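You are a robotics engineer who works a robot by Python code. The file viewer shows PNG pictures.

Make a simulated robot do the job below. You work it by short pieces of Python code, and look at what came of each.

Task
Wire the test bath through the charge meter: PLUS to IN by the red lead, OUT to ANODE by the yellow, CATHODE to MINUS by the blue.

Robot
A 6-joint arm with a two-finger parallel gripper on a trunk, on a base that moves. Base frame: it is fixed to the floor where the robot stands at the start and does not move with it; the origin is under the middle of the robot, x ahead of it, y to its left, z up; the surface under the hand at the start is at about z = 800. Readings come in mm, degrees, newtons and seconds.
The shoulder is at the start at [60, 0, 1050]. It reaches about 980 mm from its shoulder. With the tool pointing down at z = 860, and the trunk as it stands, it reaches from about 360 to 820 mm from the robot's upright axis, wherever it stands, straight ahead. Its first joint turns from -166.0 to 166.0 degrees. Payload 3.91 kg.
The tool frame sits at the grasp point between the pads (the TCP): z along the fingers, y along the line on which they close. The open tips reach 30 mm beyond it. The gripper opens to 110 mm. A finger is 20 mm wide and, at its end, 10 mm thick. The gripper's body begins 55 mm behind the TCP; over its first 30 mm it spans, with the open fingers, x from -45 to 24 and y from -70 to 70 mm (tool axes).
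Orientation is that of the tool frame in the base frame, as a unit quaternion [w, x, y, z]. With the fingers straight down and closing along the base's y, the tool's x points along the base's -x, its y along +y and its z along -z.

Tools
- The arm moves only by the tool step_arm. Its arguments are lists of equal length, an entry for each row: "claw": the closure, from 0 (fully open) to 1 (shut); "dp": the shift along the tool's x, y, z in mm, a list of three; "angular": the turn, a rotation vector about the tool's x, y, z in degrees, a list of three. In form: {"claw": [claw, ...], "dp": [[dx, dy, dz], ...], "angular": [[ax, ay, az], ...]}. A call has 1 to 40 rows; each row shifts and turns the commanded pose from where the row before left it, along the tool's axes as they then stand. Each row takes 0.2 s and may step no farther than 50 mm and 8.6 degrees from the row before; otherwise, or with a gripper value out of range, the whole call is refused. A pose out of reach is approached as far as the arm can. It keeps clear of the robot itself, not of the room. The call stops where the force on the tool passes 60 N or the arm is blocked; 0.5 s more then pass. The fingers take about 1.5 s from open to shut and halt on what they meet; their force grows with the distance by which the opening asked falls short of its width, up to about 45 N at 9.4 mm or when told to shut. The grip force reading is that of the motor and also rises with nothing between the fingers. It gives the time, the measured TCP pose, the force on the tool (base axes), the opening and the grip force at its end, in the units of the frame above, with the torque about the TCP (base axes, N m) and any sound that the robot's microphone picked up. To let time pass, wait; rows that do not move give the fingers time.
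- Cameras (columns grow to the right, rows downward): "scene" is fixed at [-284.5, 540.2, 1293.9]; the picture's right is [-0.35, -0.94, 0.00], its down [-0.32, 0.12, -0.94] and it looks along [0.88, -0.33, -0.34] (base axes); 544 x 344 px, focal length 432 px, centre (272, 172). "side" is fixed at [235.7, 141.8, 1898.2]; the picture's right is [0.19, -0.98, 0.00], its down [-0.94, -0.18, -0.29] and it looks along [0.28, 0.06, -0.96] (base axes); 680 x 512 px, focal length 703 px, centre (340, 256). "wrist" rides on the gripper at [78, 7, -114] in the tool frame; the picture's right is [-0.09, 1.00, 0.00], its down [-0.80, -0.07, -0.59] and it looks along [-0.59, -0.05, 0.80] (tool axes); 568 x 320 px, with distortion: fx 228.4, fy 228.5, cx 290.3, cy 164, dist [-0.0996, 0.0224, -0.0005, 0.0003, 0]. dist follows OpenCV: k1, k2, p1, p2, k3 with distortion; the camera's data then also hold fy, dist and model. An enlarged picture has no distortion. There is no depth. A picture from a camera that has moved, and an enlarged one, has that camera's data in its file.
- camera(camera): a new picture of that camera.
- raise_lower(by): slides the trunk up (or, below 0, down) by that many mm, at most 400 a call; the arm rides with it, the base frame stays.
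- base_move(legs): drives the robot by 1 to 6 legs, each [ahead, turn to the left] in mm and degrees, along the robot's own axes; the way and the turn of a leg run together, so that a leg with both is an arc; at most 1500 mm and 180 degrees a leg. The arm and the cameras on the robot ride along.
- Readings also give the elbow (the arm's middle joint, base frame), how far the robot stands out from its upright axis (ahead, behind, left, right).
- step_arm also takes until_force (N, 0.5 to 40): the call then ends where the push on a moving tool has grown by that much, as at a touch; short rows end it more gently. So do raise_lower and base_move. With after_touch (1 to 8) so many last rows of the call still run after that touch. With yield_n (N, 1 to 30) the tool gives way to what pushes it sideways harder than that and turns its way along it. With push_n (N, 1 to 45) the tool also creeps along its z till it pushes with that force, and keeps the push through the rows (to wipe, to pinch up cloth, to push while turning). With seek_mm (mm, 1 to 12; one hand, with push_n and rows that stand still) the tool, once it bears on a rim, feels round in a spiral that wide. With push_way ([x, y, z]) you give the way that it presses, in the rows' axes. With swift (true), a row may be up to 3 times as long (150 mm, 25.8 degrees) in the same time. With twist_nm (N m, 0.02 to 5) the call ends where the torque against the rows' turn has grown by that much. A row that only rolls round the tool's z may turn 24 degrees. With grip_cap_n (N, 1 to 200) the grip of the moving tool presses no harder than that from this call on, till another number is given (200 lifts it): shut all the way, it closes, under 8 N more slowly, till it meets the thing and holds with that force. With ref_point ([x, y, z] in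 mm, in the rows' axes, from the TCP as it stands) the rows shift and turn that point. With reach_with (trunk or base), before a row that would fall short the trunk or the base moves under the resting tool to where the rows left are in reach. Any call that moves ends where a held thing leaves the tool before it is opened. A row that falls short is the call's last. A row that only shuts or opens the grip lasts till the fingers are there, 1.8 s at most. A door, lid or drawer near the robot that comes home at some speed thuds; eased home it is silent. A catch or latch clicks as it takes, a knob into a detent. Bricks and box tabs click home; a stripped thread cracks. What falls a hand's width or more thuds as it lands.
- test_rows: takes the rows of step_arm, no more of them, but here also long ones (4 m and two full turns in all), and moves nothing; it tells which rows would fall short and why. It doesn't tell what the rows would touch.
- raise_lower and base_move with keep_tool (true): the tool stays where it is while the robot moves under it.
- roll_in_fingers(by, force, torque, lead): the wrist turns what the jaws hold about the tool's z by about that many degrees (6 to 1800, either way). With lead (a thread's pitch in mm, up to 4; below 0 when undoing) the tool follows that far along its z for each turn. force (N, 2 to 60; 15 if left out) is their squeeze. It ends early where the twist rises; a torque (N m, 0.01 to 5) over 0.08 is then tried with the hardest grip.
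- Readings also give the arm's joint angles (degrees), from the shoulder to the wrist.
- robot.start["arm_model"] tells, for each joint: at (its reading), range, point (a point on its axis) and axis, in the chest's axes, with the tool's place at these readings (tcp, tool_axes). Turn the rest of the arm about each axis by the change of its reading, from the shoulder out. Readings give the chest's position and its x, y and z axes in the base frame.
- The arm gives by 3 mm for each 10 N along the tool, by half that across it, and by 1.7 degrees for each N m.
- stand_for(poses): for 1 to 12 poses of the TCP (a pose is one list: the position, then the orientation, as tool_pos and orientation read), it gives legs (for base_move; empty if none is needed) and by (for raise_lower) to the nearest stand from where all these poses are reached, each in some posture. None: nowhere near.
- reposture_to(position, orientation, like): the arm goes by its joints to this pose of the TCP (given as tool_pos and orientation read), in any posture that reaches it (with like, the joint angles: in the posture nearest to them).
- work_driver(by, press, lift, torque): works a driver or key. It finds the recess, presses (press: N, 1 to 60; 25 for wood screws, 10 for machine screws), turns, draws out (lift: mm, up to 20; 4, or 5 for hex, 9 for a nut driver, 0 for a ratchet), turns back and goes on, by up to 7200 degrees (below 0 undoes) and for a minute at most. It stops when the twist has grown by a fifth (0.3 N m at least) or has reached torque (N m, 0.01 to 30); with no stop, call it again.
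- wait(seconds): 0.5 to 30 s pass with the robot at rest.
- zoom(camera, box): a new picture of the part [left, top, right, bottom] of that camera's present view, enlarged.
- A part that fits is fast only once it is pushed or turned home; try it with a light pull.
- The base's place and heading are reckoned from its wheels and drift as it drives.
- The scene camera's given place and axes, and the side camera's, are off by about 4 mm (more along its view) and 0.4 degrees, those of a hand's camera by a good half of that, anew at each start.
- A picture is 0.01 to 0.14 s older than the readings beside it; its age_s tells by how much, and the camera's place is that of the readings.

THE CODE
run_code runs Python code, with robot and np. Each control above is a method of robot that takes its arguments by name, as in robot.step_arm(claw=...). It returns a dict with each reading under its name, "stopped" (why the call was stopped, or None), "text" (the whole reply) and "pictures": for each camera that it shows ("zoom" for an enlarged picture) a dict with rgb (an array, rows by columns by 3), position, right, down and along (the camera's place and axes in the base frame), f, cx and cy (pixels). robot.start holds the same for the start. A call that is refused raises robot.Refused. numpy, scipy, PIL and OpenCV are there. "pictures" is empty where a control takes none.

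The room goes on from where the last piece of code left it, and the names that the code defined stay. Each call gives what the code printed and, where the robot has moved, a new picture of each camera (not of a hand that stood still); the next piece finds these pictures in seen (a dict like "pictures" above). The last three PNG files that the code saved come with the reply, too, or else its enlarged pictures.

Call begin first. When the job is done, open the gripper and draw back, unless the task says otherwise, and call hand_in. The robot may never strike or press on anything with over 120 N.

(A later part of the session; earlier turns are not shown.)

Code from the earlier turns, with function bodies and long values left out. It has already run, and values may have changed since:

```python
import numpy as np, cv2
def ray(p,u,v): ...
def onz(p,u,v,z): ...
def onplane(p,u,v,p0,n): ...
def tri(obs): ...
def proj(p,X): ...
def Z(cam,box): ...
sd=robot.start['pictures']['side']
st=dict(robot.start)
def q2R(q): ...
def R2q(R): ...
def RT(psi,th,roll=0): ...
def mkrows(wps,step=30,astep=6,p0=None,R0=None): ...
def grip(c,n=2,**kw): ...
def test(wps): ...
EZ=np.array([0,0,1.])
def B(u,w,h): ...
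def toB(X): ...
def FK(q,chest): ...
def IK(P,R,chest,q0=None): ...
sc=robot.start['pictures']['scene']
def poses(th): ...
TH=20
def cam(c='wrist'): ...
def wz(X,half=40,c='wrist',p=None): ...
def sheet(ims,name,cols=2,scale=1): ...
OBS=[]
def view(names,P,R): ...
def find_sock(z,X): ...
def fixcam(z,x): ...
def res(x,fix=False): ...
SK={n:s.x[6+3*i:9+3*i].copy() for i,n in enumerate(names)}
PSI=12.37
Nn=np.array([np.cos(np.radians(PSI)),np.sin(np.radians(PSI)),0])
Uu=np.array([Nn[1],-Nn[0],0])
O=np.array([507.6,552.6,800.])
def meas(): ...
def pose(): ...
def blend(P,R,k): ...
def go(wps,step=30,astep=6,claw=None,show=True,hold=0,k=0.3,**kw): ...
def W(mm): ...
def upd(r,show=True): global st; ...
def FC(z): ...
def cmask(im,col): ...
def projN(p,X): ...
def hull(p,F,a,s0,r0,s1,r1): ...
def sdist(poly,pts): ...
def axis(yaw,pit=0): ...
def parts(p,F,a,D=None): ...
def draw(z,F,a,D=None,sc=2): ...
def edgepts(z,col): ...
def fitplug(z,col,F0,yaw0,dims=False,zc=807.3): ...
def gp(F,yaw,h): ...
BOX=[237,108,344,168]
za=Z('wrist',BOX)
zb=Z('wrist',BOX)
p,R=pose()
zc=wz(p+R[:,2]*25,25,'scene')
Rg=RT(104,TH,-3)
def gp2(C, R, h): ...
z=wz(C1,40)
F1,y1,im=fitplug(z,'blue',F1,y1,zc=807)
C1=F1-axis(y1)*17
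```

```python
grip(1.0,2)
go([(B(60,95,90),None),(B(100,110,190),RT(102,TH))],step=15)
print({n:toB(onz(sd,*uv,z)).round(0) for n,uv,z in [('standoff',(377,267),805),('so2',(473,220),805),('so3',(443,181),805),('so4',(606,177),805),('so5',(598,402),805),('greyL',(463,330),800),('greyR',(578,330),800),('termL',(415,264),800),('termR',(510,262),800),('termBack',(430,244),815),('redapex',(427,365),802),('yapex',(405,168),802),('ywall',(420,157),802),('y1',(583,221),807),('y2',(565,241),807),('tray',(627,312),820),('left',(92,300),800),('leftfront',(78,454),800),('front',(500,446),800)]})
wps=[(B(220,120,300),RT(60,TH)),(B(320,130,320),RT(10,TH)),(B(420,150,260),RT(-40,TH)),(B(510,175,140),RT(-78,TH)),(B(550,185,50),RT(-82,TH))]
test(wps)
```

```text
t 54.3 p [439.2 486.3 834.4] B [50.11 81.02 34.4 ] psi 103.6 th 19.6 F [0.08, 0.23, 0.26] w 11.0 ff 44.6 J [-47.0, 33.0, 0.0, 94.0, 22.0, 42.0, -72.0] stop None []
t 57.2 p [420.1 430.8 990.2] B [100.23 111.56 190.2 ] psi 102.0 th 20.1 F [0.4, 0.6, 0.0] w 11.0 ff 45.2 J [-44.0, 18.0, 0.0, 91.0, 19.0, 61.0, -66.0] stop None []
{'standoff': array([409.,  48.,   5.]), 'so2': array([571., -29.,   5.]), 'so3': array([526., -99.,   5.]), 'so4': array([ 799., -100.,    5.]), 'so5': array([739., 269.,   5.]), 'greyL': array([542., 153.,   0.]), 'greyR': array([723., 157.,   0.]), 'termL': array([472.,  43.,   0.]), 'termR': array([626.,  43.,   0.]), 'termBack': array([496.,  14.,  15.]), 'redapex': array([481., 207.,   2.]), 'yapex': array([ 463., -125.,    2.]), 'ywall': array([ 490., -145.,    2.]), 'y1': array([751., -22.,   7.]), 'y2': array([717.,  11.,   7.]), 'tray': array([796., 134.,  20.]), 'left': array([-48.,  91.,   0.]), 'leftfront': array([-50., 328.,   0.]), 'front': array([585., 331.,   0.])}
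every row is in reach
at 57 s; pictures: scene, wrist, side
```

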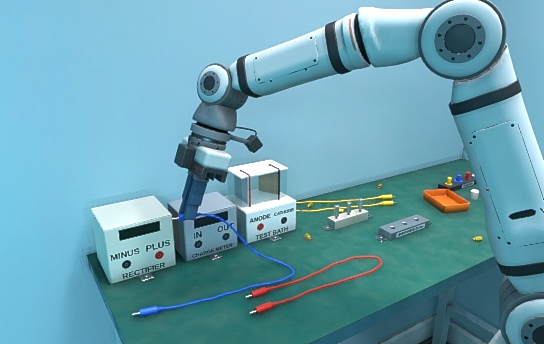

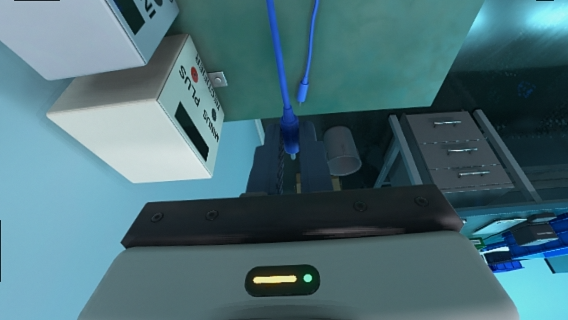

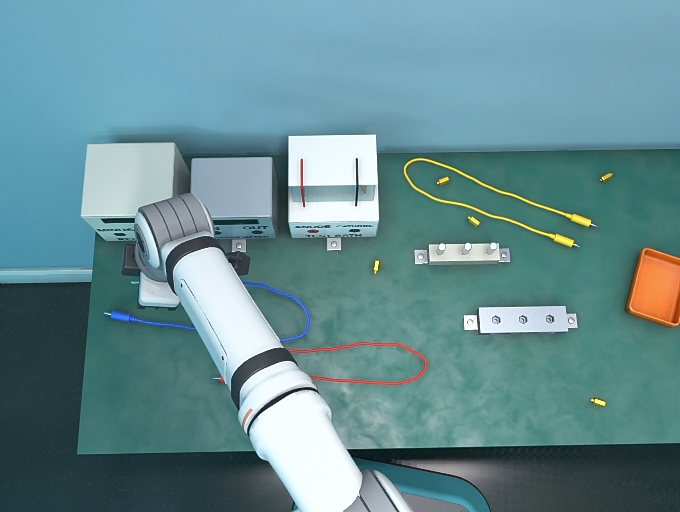

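```python
go([(B(180,100,310),RT(70,TH)),(B(290,95,350),RT(15,TH)),(B(420,95,290),RT(-45,TH))],step=20,astep=5,hold=2)
```

```text
t 63.9 p [ 502.8  121.4 1090.3] B [420.16  97.06 290.3 ] psi -45.2 th 20.2 F [0.01, 0.0, -0.3] w 11.0 ff 45.4 J [-24.0, 3.0, 0.0, 96.0, -19.0, 75.0, 73.0] stop None []
at 64 s; pictures: scene, wrist, side
```

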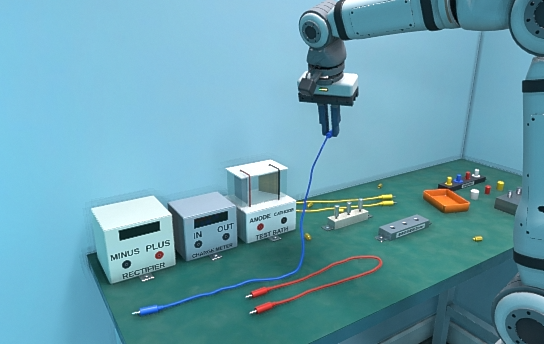

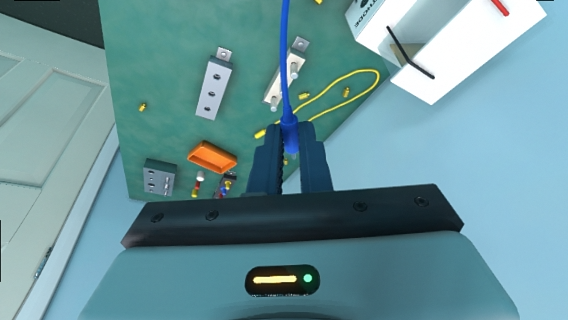

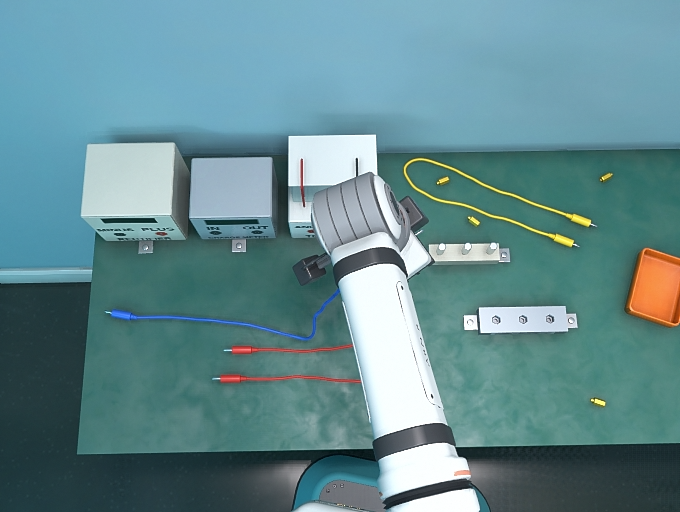

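```python
go([(B(500,115,220),RT(-70,TH)),(B(565,165,130),RT(-85,TH)),(B(590,205,60),RT(-88,TH)),(B(590,205,42),None)],step=15,astep=5,hold=2)
```

```text
t 70.1 p [430.9 -67.5 842. ] B [589.27 207.76  42.  ] psi -88.1 th 19.9 F [0.4, 0.05, -0.34] w 11.0 ff 45.4 J [-0.0, 9.0, 0.0, 130.0, -29.0, 44.0, 110.0] stop None []
at 70 s; pictures: scene, wrist, side
```

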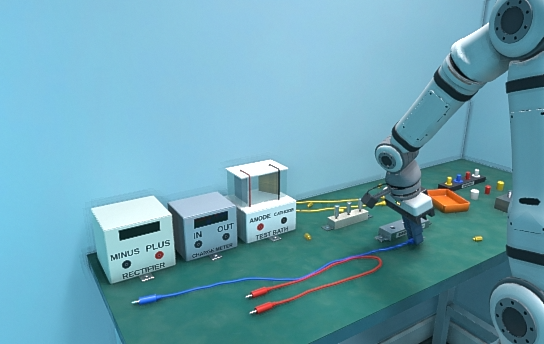

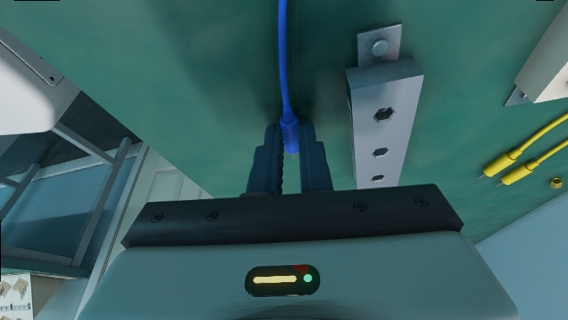

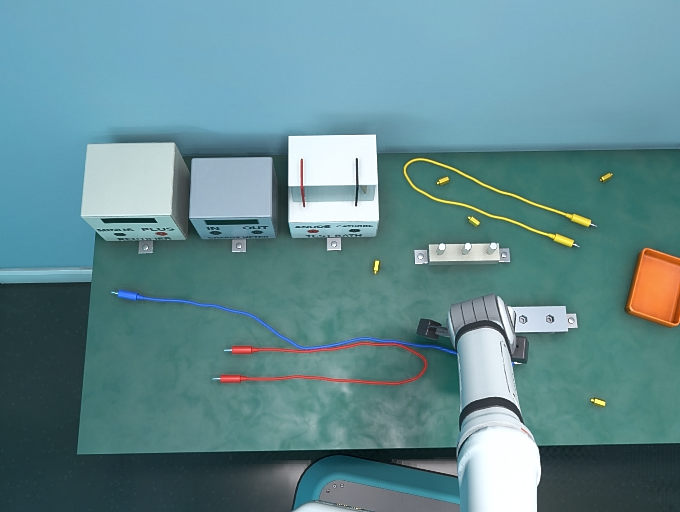

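```python
go([(B(590,205,34.5),None)],step=3,until_force=4)
grip(W(26),2)
go([(B(590,205,110),None)],step=20)
go([(B(450,150,170),RT(-20,TH)),(B(300,150,150),RT(50,TH)),(B(200,185,70),RT(101,TH))],step=25,astep=6,hold=2)
FA=B(180,184,7)
z=wz(FA+Uu*15,40); FA,yA,im=fitplug(z,'red',FA,101,zc=807)
sheet([im],'s.png',1,0.7)
```

```text
t 71.1 p [432.6 -68.  834.8] B [590.13 206.21  34.8 ] psi -88.1 th 19.9 F [-0.5, -0.6, 1.6] w 11.0 ff 45.4 J [-0.0, 10.0, 0.0, 131.0, -30.0, 43.0, 111.0] stop None []
t 72.0 p [432.6 -68.  834.6] B [590.13 206.21  34.6 ] psi -88.1 th 19.9 F [-0.12, -0.27, 0.12] w 26.3 ff 0.0 J [-0.0, 10.0, 0.0, 131.0, -30.0, 43.0, 111.0] stop None []
t 73.3 p [433.2 -67.8 908.8] B [590.06 205.58 108.8 ] psi -88.3 th 19.7 F [0.1, 1.1, 0.0] w 26.3 ff 0.0 J [-0.0, 2.0, 0.0, 125.0, -25.0, 54.0, 103.0] stop None []
t 80.3 p [370.2 318.4 867.6] B [199.33 184.38  67.6 ] psi 100.9 th 20.0 F [0.18, 0.01, -0.24] w 26.3 ff 0.0 J [-38.0, 11.0, 0.0, 122.0, 28.0, 41.0, -84.0] stop None []
plug front [367.97 336.8  807.  ] B [180.87 182.62   7.  ] yaw 102.1 [] n 414 rms 0.24
at 80 s; pictures: scene, wrist, side, s.png
```

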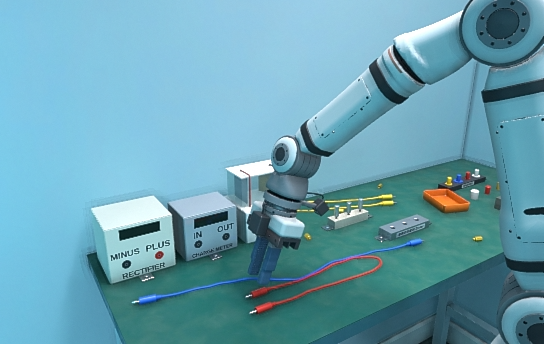

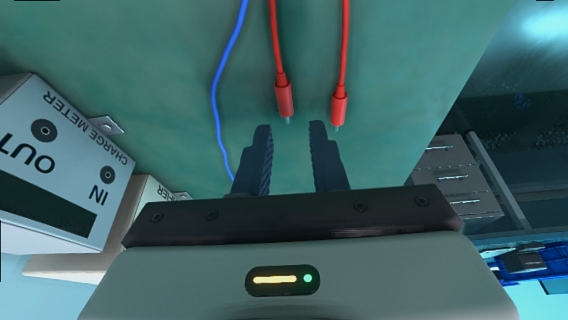

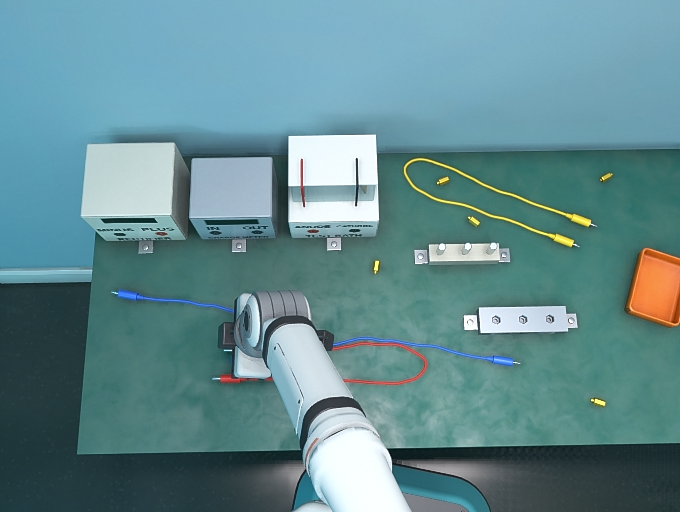

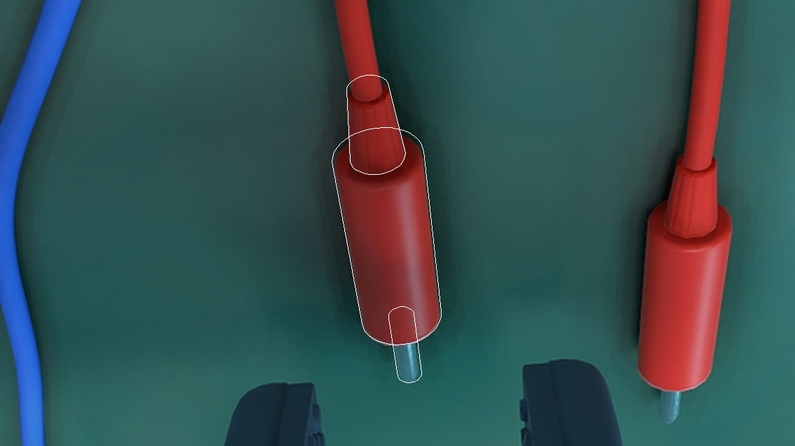

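```python
def pick(F,yaw,col,op=28):
    go([(gp(F,yaw,60),RT(yaw,TH)),(gp(F,yaw,45),None)],claw=W(op),hold=2,step=12)
    z=wz(F-axis(yaw)*15,40); F,yaw,im=fitplug(z,col,F,yaw,zc=807)
    go([(gp(F,yaw,36),RT(yaw,TH))],step=4,until_force=4)
    if st['stopped']: return F,yaw,im
    go([(gp(F,yaw,29),None)],step=0.7,until_force=2.5)
    p,R=pose(); go([(p+[0,0,0.6],None)],hold=1)
    return F,yaw,Z('wrist',BOX)['rgb']
FA,yA,im=pick(FA,yA,'red')
if meas()[0][2]<835:
    grip(1.0,2); za=Z('wrist',BOX); pg=pose()
    p,R=pose(); go([(p+[0,0,40],None)],step=10,hold=2)
    zb=Z('wrist',BOX); p,R=pose(); zc=wz(p+R[:,2]*25,22,'scene')
    sheet([im,za,zb,zc],'s.png',2)
```

```text
t 81.4 p [373.1 312.5 845.2] B [205.71 182.81  45.2 ] psi 102.2 th 20.1 F [0.02, 0.21, 0.34] w 28.1 ff 0.1 J [-36.0, 13.0, 0.0, 124.0, 30.0, 39.0, -89.0] stop None []
plug front [367.54 338.09 807.  ] B [179.53 182.76   7.  ] yaw 102.1 [] n 405 rms 0.25
t 82.5 p [373.2 312.8 835.9] B [205.44 182.65  35.9 ] psi 102.2 th 20.1 F [-0.1, -1.0, 0.3] w 28.1 ff 0.0 J [-37.0, 14.0, 0.0, 124.0, 31.0, 38.0, -90.0] stop None []
t 84.7 p [374.1 312.5 831.8] B [205.93 181.84  31.8 ] psi 102.2 th 20.1 F [-0.1, 0.0, 0.8] w 28.1 ff 0.1 J [-37.0, 15.0, 0.0, 124.0, 31.0, 37.0, -90.0] stop stopped in row 8: the force on the tool changed by as much as was asked; the commanded pose now lies on the row's line, as far along as the tool got []
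t 85.2 p [374.2 312.9 833.1] B [205.56 181.65  33.1 ] psi 102.2 th 20.1 F [0.6, -0.2, 0.6] w 28.1 ff 0.0 J [-37.0, 15.0, 0.0, 124.0, 31.0, 37.0, -90.0] stop None []
t 86.2 p [374.2 312.9 832.9] B [205.56 181.65  32.9 ] psi 102.2 th 20.1 F [0.18, -0.32, -0.15] w 10.6 ff 45.4 J [-37.0, 15.0, 0.0, 124.0, 31.0, 37.0, -90.0] stop None []
t 87.5 p [374.3 312.9 872.5] B [205.58 181.55  72.5 ] psi 102.2 th 20.1 F [-0.09, -0.28, -0.02] w 10.6 ff 44.7 J [-37.0, 11.0, 0.0, 122.0, 28.0, 42.0, -85.0] stop None []
at 88 s; pictures: scene, wrist, side, s.png
```

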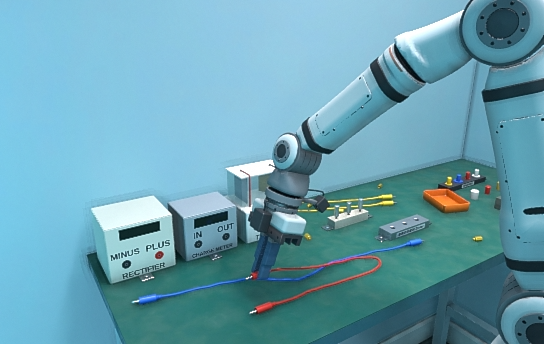

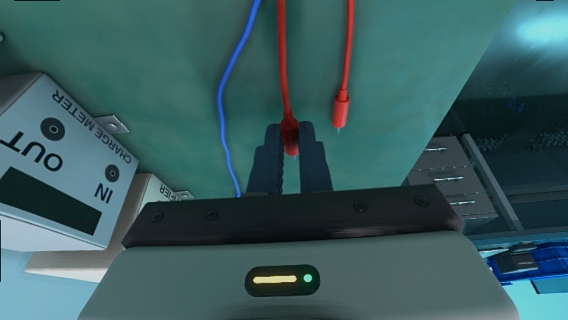

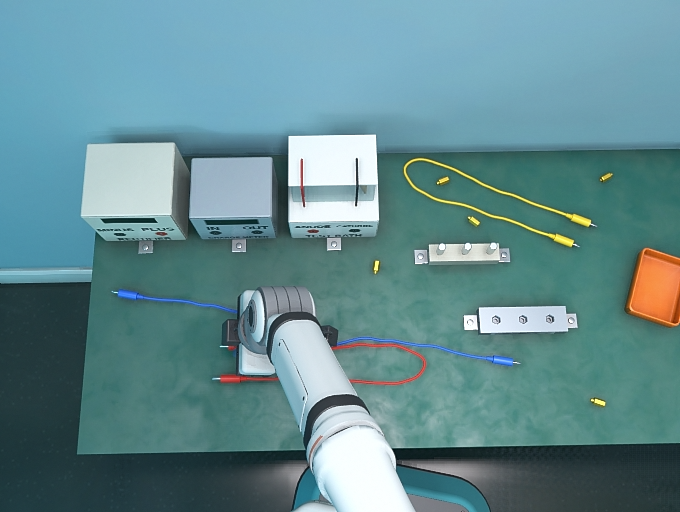

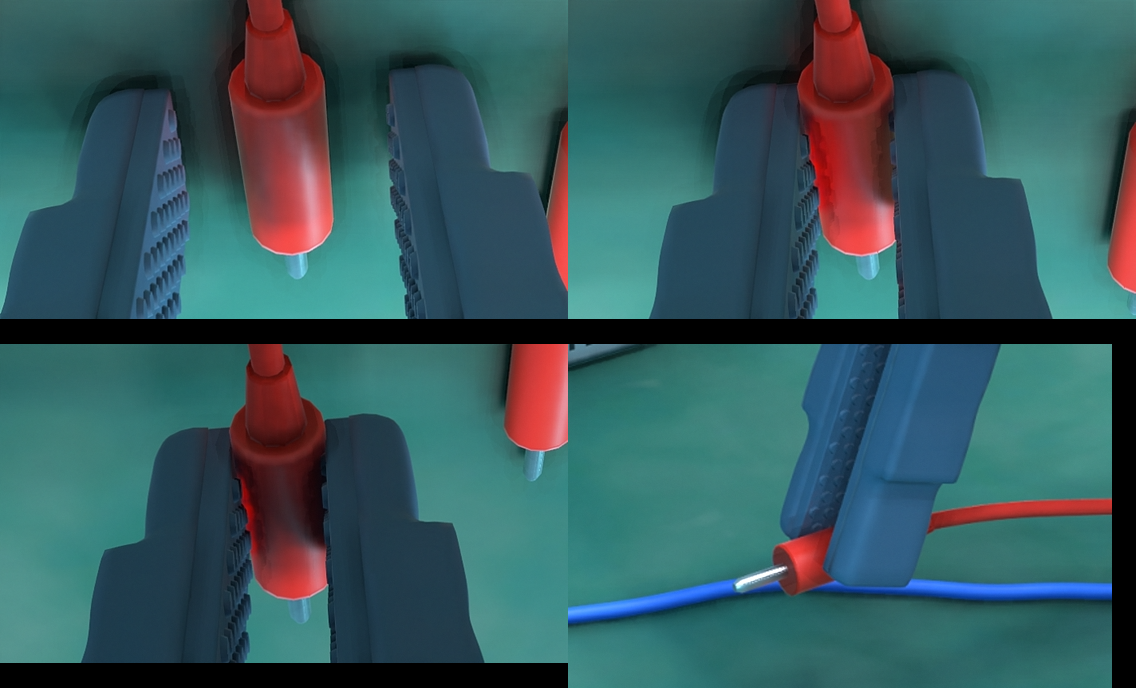

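```python
ct=np.mean([o['pose'][1].T@(FC(o['z'])['position']-o['pose'][0]) for o in OBS[::2]],0)
Ct=np.mean([o['pose'][1].T@np.column_stack([FC(o['z'])[k] for k in('right','down','along')]) for o in OBS[::2]],0)
Uq,_,Vq=np.linalg.svd(Ct);Ct=Uq@Vq
print(ct,Ct)
def TC(z):
    o=dict(z);o['position']=ct.copy();o['right'],o['down'],o['along']=Ct.T;return o
R20=RT(0,TH); a_t=R20.T@[1,0,0]; up_t=R20.T@EZ
def tip_t(z,uv,drop=25.8):
    return onplane(TC(z),*uv,-up_t*drop,up_t)
T=tip_t(zb,(300,270)); print('tip ball centre: fwd, y, up',T@a_t,T[1],T@up_t)
go([(B(110,170,130),RT(80,TH)),(B(20,150,150),RT(45,TH)),(B(30,110,120),RT(PSI,TH)),(B(65.6,75,70),RT(PSI,TH)),(B(65.6,55,62),None)],step=15,astep=5,hold=3)
BOX2=[248,125,337,175]
zc=Z('wrist',[237,120,344,180])
sheet([zc],'s.png',1,2)
```

```text
[  81.53    5.36 -115.44] [[-0.09 -0.8  -0.59]
 [ 1.   -0.07 -0.04]
 [-0.01 -0.6   0.8 ]]
tip ball centre: fwd, y, up 37.118158976598195 0.09365035273919542 -25.80000000000004
t 94.0 p [468.  476.7 860.9] B [65.65 54.94 60.9 ] psi 11.9 th 20.0 F [0.28, -0.11, -0.2] w 10.6 ff 45.0 J [-54.0, 32.0, 0.0, 91.0, -20.0, 44.0, 54.0] stop None []
at 94 s; pictures: scene, wrist, side, s.png
```

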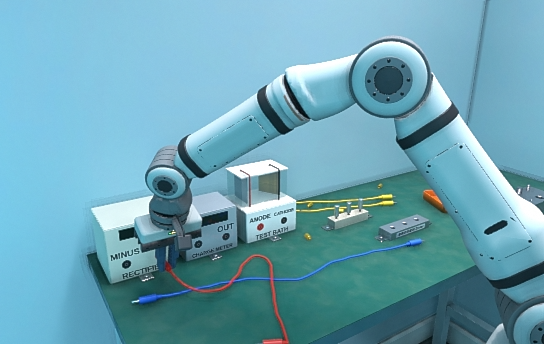

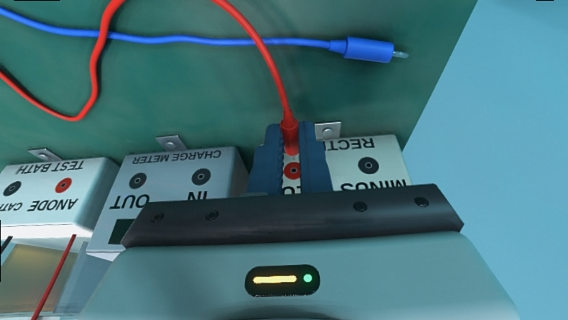

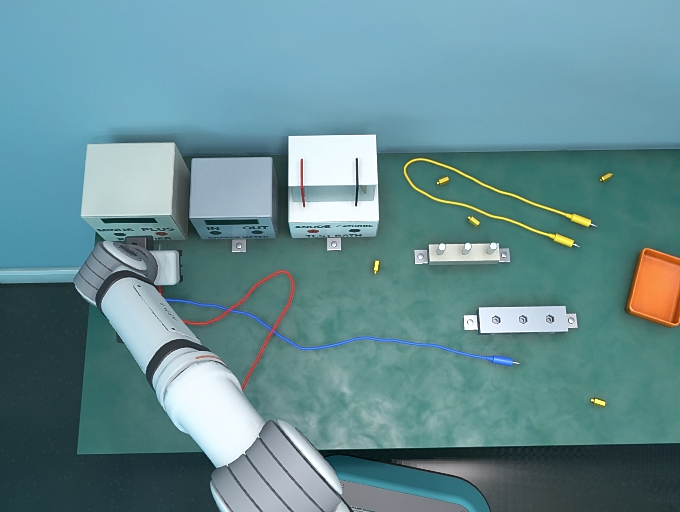

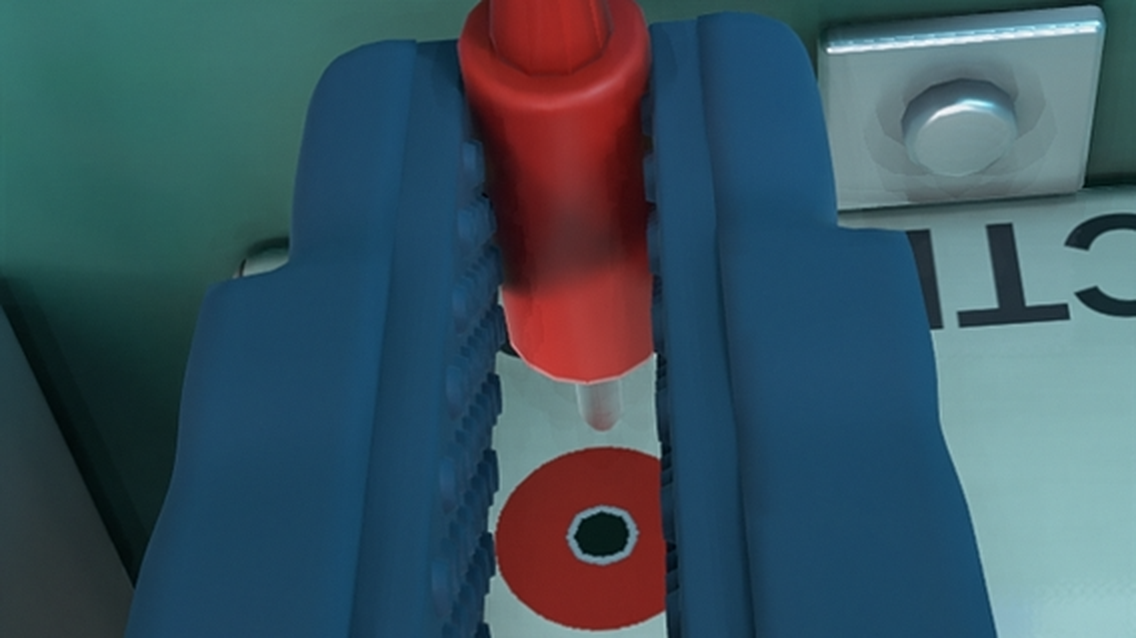

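```python
zz=Z('scene',[200,240,364,344]); sheet([zz],'s.png',1,1.5)
print(toB(onz(sc,272,342,800)))
def sock_t(z,uv):
    p,R=pose(); return onplane(TC(z),*uv,R.T@(O-p),R.T@Nn)
def report(z,uvs,uvt,drop=25.8):
    p,R=pose(); S=sock_t(z,uvs); T=tip_t(z,uvt,drop); d=R@(S-T)
    print('socket B',toB(p+R@S),'ball B',toB(p+R@T),'need du %.2f dfwd %.2f dh %.2f'%(d@Uu,d@Nn,d[2])); return d
print(toB(pose()[0]))
report(zc,(301.2,267.5),(299.7,205.5))
```

```text
[144.78 306.98   0.  ]
[65.62 54.98 61.67]
socket B [66.67  0.   35.93] ball B [65.69 18.1  35.87] need du 0.98 dfwd 18.10 dh 0.06
at 94 s; pictures: s.png
```

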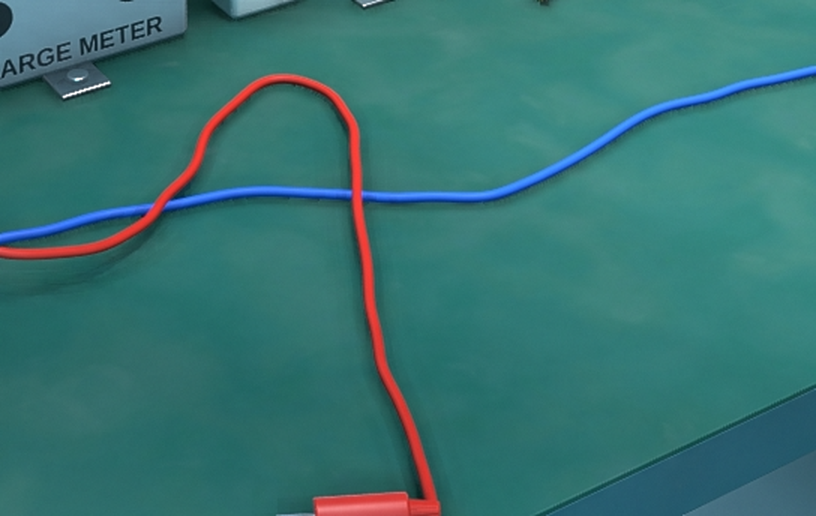

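```python
p,R=pose(); go([(p+Uu*1.0+Nn*13,RT(PSI,TH))],step=4,hold=3)
BOX3=[246,128,336,178]
zc=Z('wrist',BOX3); zz=Z('scene',[120,225,220,288])
sheet([cv2.resize(zc['rgb'],None,fx=2,fy=2,interpolation=cv2.INTER_CUBIC),zz],'s.png',1,1)
```

```text
t 95.5 p [480.8 478.9 860.4] B [66.25 41.97 60.4 ] psi 12.1 th 20.0 F [-0.55, -0.03, -0.19] w 10.6 ff 45.1 J [-53.0, 33.0, 0.0, 89.0, -19.0, 45.0, 53.0] stop None []
at 96 s; pictures: scene, wrist, side, s.png
```

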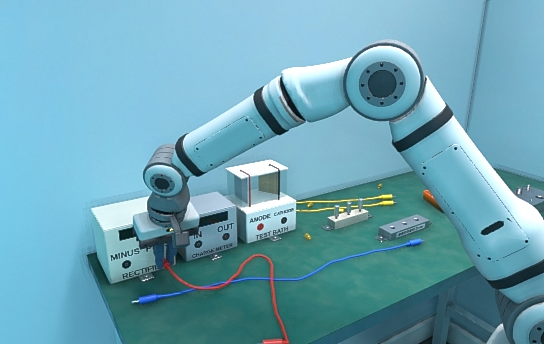

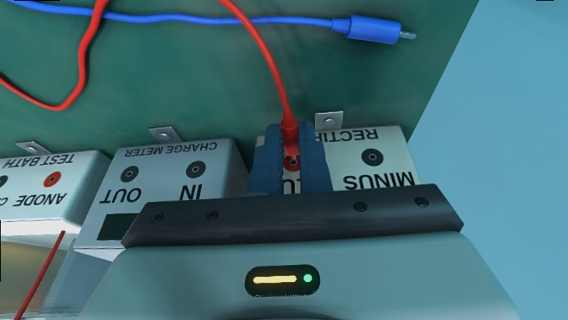

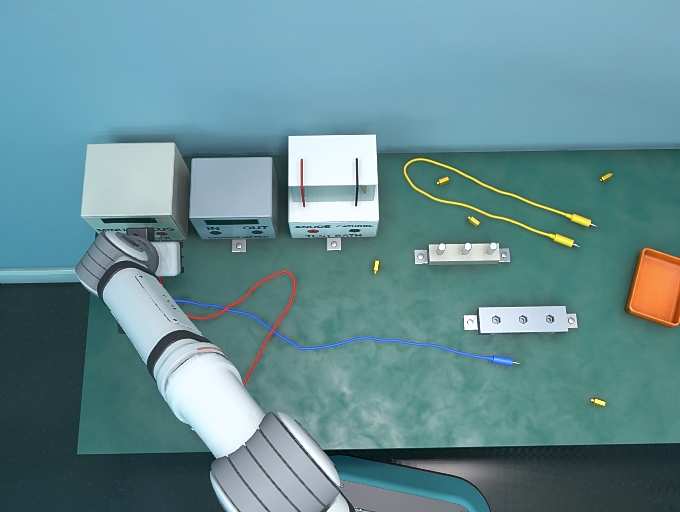

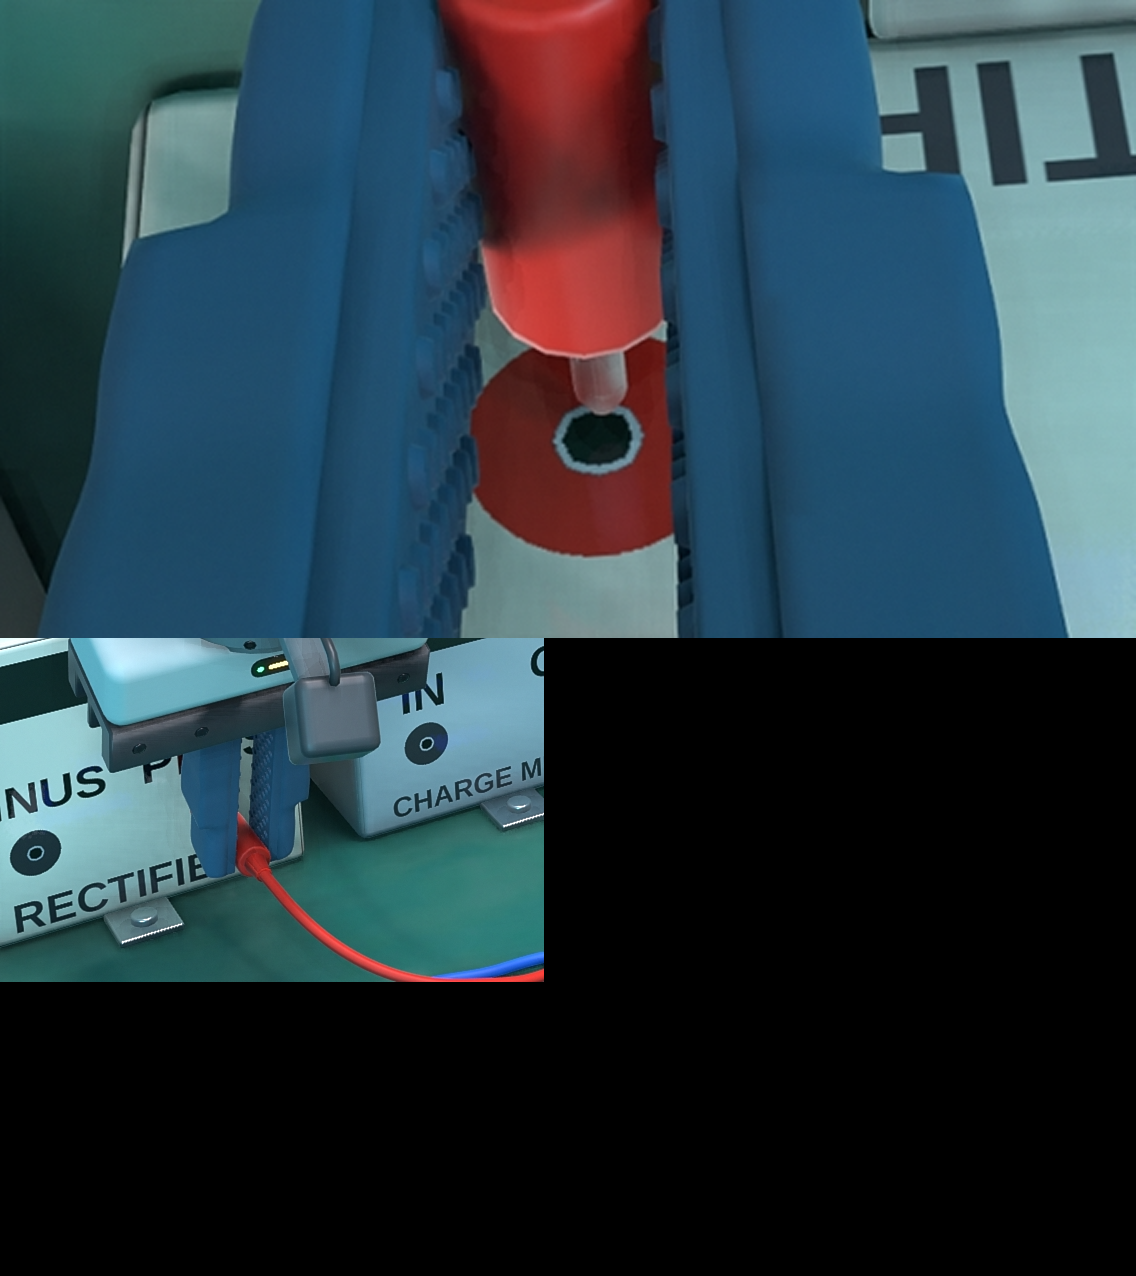

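```python
d=report(zc,(299.2,219.5),(300,195.5))
p,R=pose(); p=p+Uu*(d@Uu)+EZ*d[2]
go([(p,None),(p+Nn*10,None)],step=1,until_force=6)
zc=Z('wrist',BOX3); sheet([zc],'s.png',1,1.5)
```

```text
socket B [66.94  0.   35.87] ball B [66.48  5.01 35.49] need du 0.46 dfwd 5.01 dh 0.38
t 98.3 p [489.4 481.4 862.6] B [65.65 33.03 62.6 ] psi 12.1 th 19.8 F [-3.6, 1.0, -1.5] w 10.6 ff 45.2 J [-52.0, 34.0, 0.0, 87.0, -18.0, 46.0, 51.0] stop None []
at 98 s; pictures: scene, wrist, side, s.png
```

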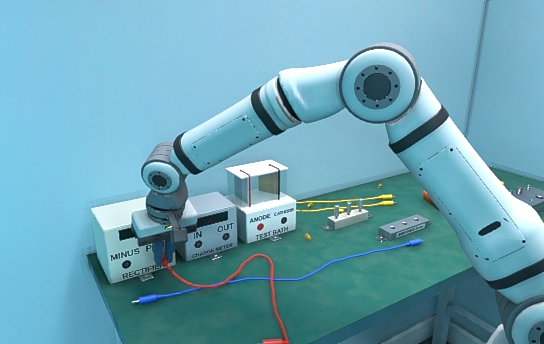

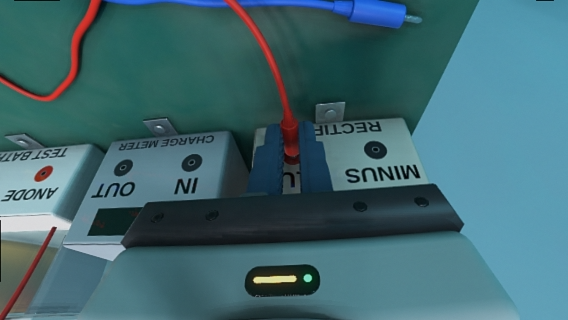

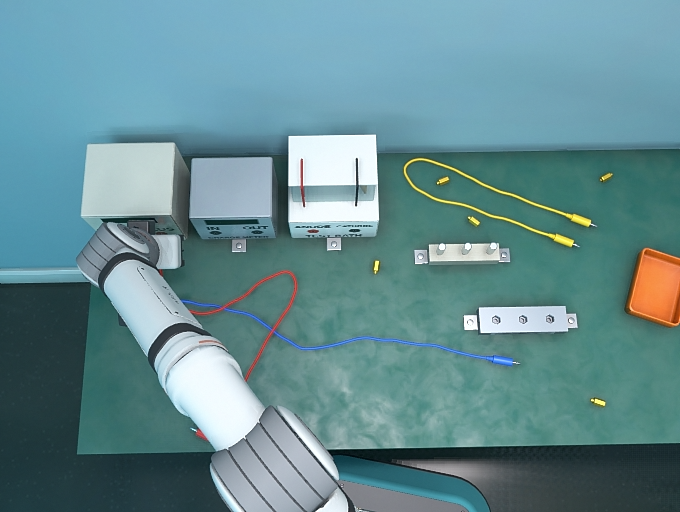

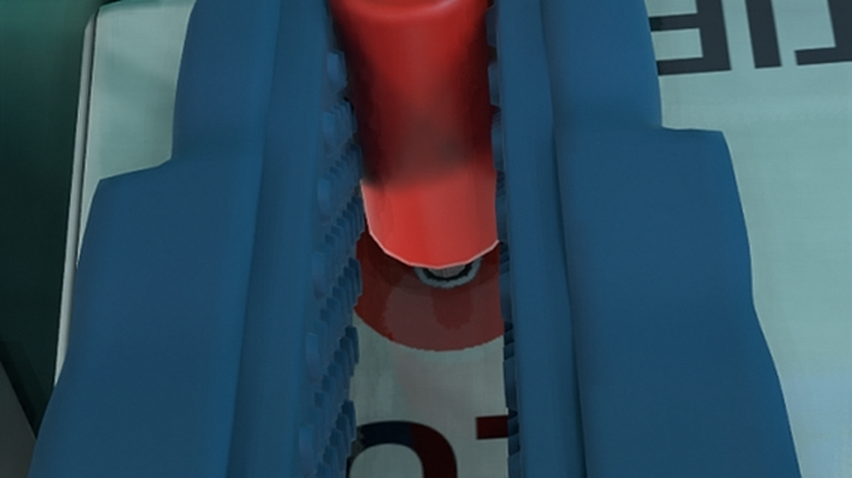

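```python
def Fb():
    f=np.array(st.get('mean force',st['wrist_force'])); return np.array([f@Uu,f@Nn,f[2]])
def nudge(du=0,df=0,dh=0,uf=None,step=1,hold=3):
    p,R=pose(); kw={} if uf is None else dict(until_force=uf)
    go([(p+Uu*du+Nn*df+EZ*dh,None)],step=step,show=False,k=0,**kw)
    stp=st['stopped']; txt=[l for l in st['text'].split('\n') if any(w in l.lower() for w in('sound','heard','click'))]
    r=upd(robot.wait(seconds=0.5),False); txt+=[l for l in st['text'].split('\n') if any(w in l.lower() for w in('sound','heard','click'))]
    print('cmd',toB(pose()[0]),'meas',toB(meas()[0]),'F(u,fwd,h)',Fb(),'T',st['wrist_torque'],'w',st['width'],'stop' if stp else '',txt)
for i in range(6):
    nudge(df=2,uf=15)
    if Fb()[1]<-22: break
zc=Z('wrist',BOX3); sheet([zc],'s.png',1,1.5)
```

```text
cmd [66.57 30.29 61.95] meas [65.58 31.48 61.6 ] F(u,fwd,h) [-1.85 -4.11 -0.67] T [0.02, 0.13, 0.03] w 10.6  []
cmd [66.57 28.29 61.95] meas [65.88 30.11 62.3 ] F(u,fwd,h) [ 0.22 -6.98  1.07] T [-0.04, 0.15, -0.02] w 10.6  []
cmd [65.21 30.37 62.9 ] meas [65.21 30.37 62.8 ] F(u,fwd,h) [-0.48 -8.67  0.96] T [-0.04, 0.23, 0.03] w 10.6  []
cmd [65.21 28.37 62.9 ] meas [65.73 26.6  62.  ] F(u,fwd,h) [-0.44 -9.46  0.52] T [-0.03, 0.21, 0.0] w 10.6  []
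cmd [65.21 26.37 62.9 ] meas [65.76 25.07 62.6 ] F(u,fwd,h) [-0.63 -8.76  0.35] T [-0.06, 0.21, 0.01] w 10.6  ['heard: snap']
cmd [65.21 24.37 62.9 ] meas [66.63 23.42 62.1 ] F(u,fwd,h) [ -0.85 -11.11  -1.07] T [-0.05, 0.33, 0.02] w 10.6  []
at 107 s; pictures: scene, wrist, side, s.png
```

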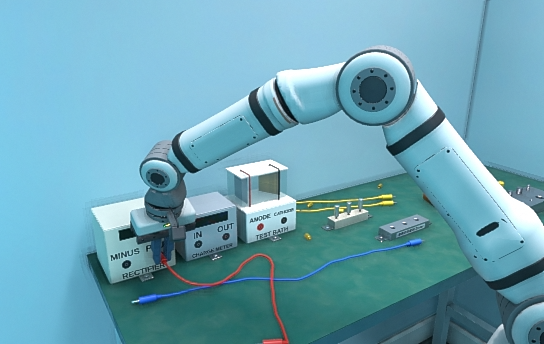

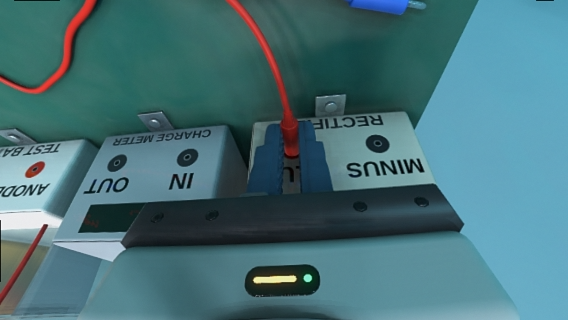

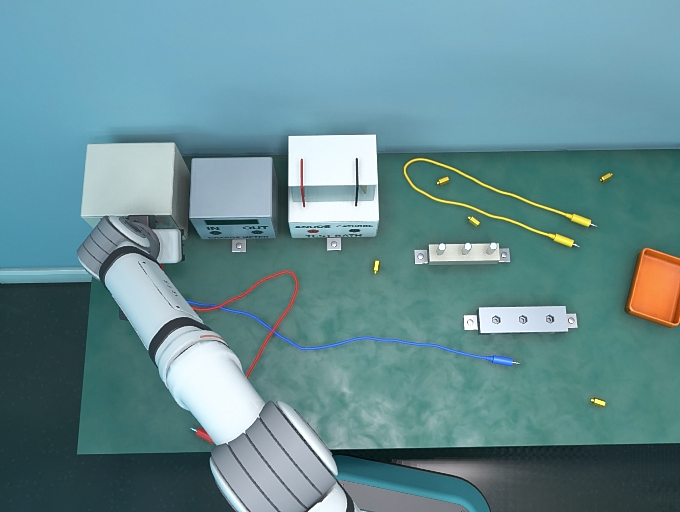

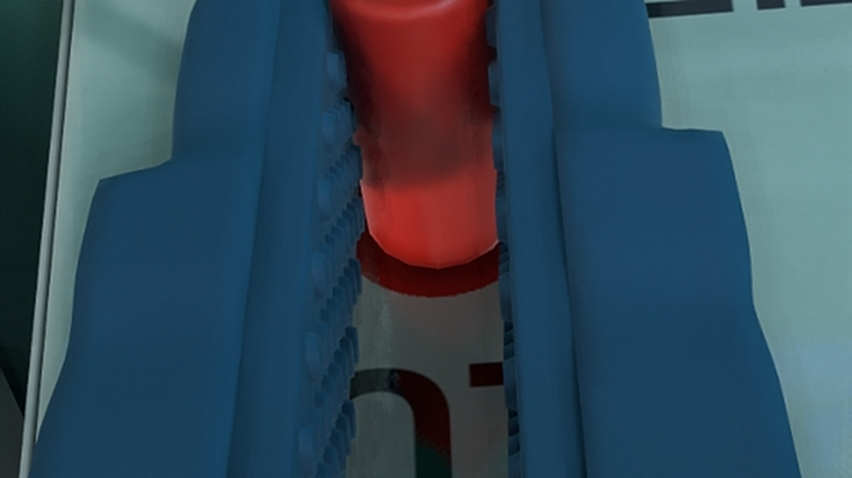

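```python
for i in range(3):
    nudge(df=1.2,uf=15)
    if Fb()[1]<-18: break
print('pull')
for i in range(8):
    nudge(df=-1.2 if Fb()[1]<-4 else -0.6)
    if Fb()[1]>2.5: break
zc=Z('wrist',BOX3); sheet([zc],'s.png',1,1.5)
```

```text
cmd [65.21 23.17 62.9 ] meas [66.63 23.42 62.1 ] F(u,fwd,h) [ -0.64 -11.88  -1.51] T [-0.04, 0.37, 0.05] w 10.6  []
cmd [65.21 21.97 62.9 ] meas [66.65 23.32 62.2 ] F(u,fwd,h) [ -0.84 -17.5   -1.51] T [-0.08, 0.48, 0.0] w 10.6  []
cmd [65.21 20.77 62.9 ] meas [66.58 23.2  62.3 ] F(u,fwd,h) [ -0.38 -20.98  -1.7 ] T [-0.13, 0.55, -0.01] w 10.6  []
pull
cmd [65.21 21.97 62.9 ] meas [66.58 23.2  62.3 ] F(u,fwd,h) [  0.86 -19.29  -1.81] T [-0.14, 0.47, -0.04] w 10.6  []
cmd [65.21 23.17 62.9 ] meas [66.55 23.3  62.2 ] F(u,fwd,h) [  0.16 -15.97  -2.09] T [-0.11, 0.46, -0.02] w 10.6  []
cmd [65.21 24.37 62.9 ] meas [66.55 23.3  62.2 ] F(u,fwd,h) [  1.42 -13.23  -1.85] T [-0.13, 0.42, -0.03] w 10.6  []
cmd [65.21 25.57 62.9 ] meas [66.63 23.42 62.1 ] F(u,fwd,h) [ 0.75 -9.93 -1.67] T [-0.08, 0.3, 0.01] w 10.6  []
cmd [66.61 23.52 62.  ] meas [66.61 23.52 62.  ] F(u,fwd,h) [-1.05 -6.44 -2.06] T [-0.01, 0.23, 0.04] w 10.6  []
cmd [66.61 24.72 62.  ] meas [66.69 23.63 61.9 ] F(u,fwd,h) [-0.38 -0.74 -1.43] T [0.0, 0.11, -0.02] w 10.6  []
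cmd [66.61 25.32 62.  ] meas [66.66 23.73 61.9 ] F(u,fwd,h) [ 0.1  -0.96 -2.54] T [0.01, 0.08, 0.01] w 10.6  []
cmd [66.61 25.92 62.  ] meas [66.66 23.73 61.8 ] F(u,fwd,h) [-0.66  2.79 -2.16] T [0.03, 0.02, -0.01] w 10.6  []
at 118 s; pictures: scene, wrist, side, s.png
```

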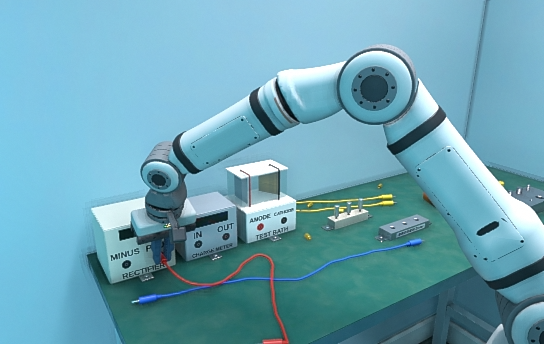

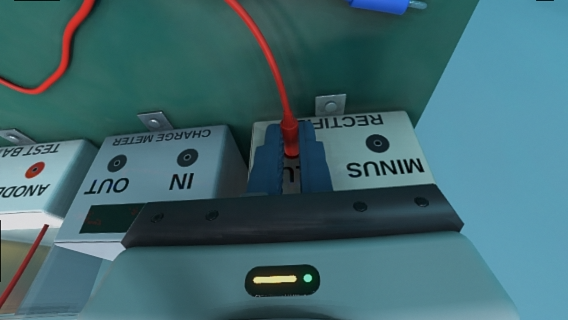

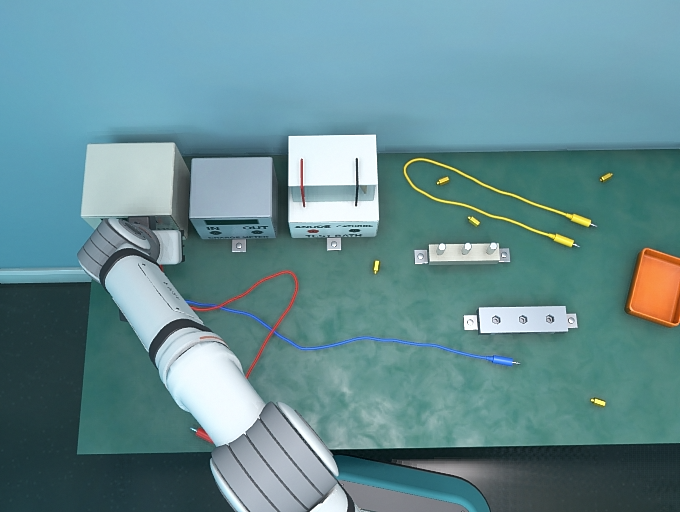

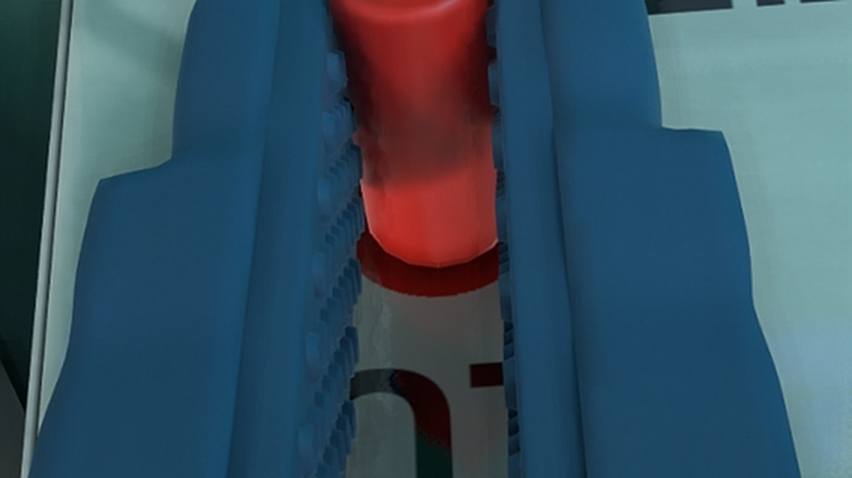

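```python
nudge(df=1.8)
grip(W(28),2)
p,R=pose(); go([(p-Nn*6+EZ*15,None),(p-Nn*30+EZ*70,None)],step=8,hold=2)
za=wz(SK['PLUS']-Nn*15,30); zb=wz(SK['PLUS']-Nn*15,20,'scene')
sheet([za,zb],'s.png',2)
print(toB(onz(sd,191,428,807)),toB(onz(sd,211,440,807)))
test([(B(100,150,130),RT(40,TH)),(B(150,290,90),RT(72,TH)),(B(155,312,33),None)])
```

```text
cmd [66.61 24.12 62.  ] meas [66.66 23.73 61.9 ] F(u,fwd,h) [-0.41 -0.92 -1.65] T [-0.04, 0.08, 0.04] w 10.6  []
t 120.1 p [498.5 482.3 863.7] B [66.72 23.95 63.7 ] psi 12.1 th 20.1 F [-0.67, 0.08, -0.42] w 28.9 ff 0.1 J [-52.0, 34.0, 0.0, 86.0, -18.0, 46.0, 51.0] stop None []
t 122.8 p [469.3 476.1 932.2] B [ 66.52  53.8  132.2 ] psi 12.1 th 20.1 F [-0.03, -0.1, 0.18] w 28.9 ff 0.0 J [-54.0, 28.0, 0.0, 86.0, -17.0, 52.0, 50.0] stop None []
[119.41 294.4    7.  ] [150.11 312.61   7.  ]
every row is in reach
at 123 s; pictures: scene, wrist, side, s.png
```

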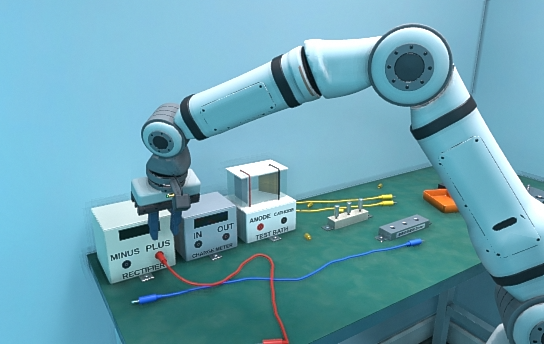

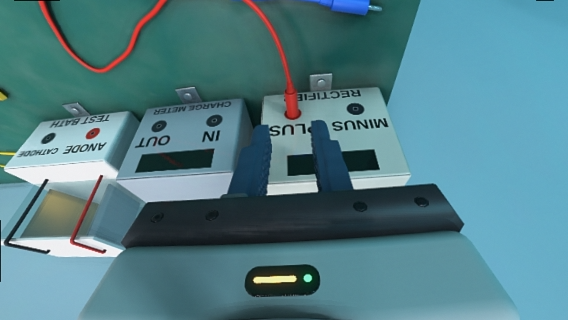

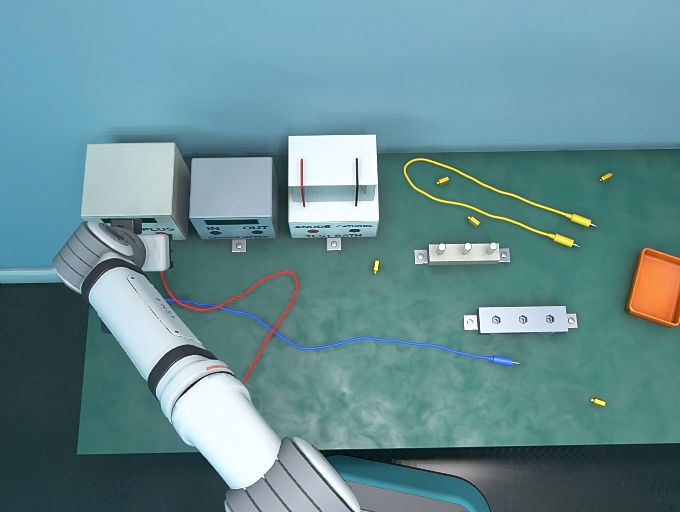

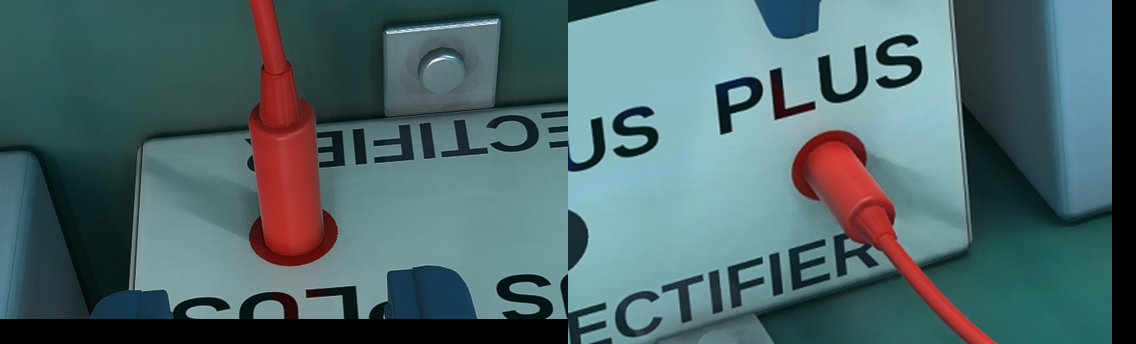

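```python
go([(B(100,150,130),RT(40,TH)),(B(152,310,80),RT(72,TH))],step=20,astep=5,hold=2)
FB=B(131,301,7)
z=wz(FB-axis(72)*15,45); FB,yB,im=fitplug(z,'red',FB,72,zc=807)
sheet([im],'s.png',1,0.7)
```

```text
t 126.5 p [238.  338.  877.9] B [151.86 309.31  77.9 ] psi 72.2 th 20.4 F [-0.51, 0.17, 0.19] w 28.9 ff 0.0 J [-60.0, -2.0, 0.0, 137.0, 9.0, 26.0, -19.0] stop None []
plug front [237.7  361.77 807.  ] B [128.58 304.51   7.  ] yaw 76.0 [] n 349 rms 0.20
at 126 s; pictures: scene, wrist, side, s.png
```

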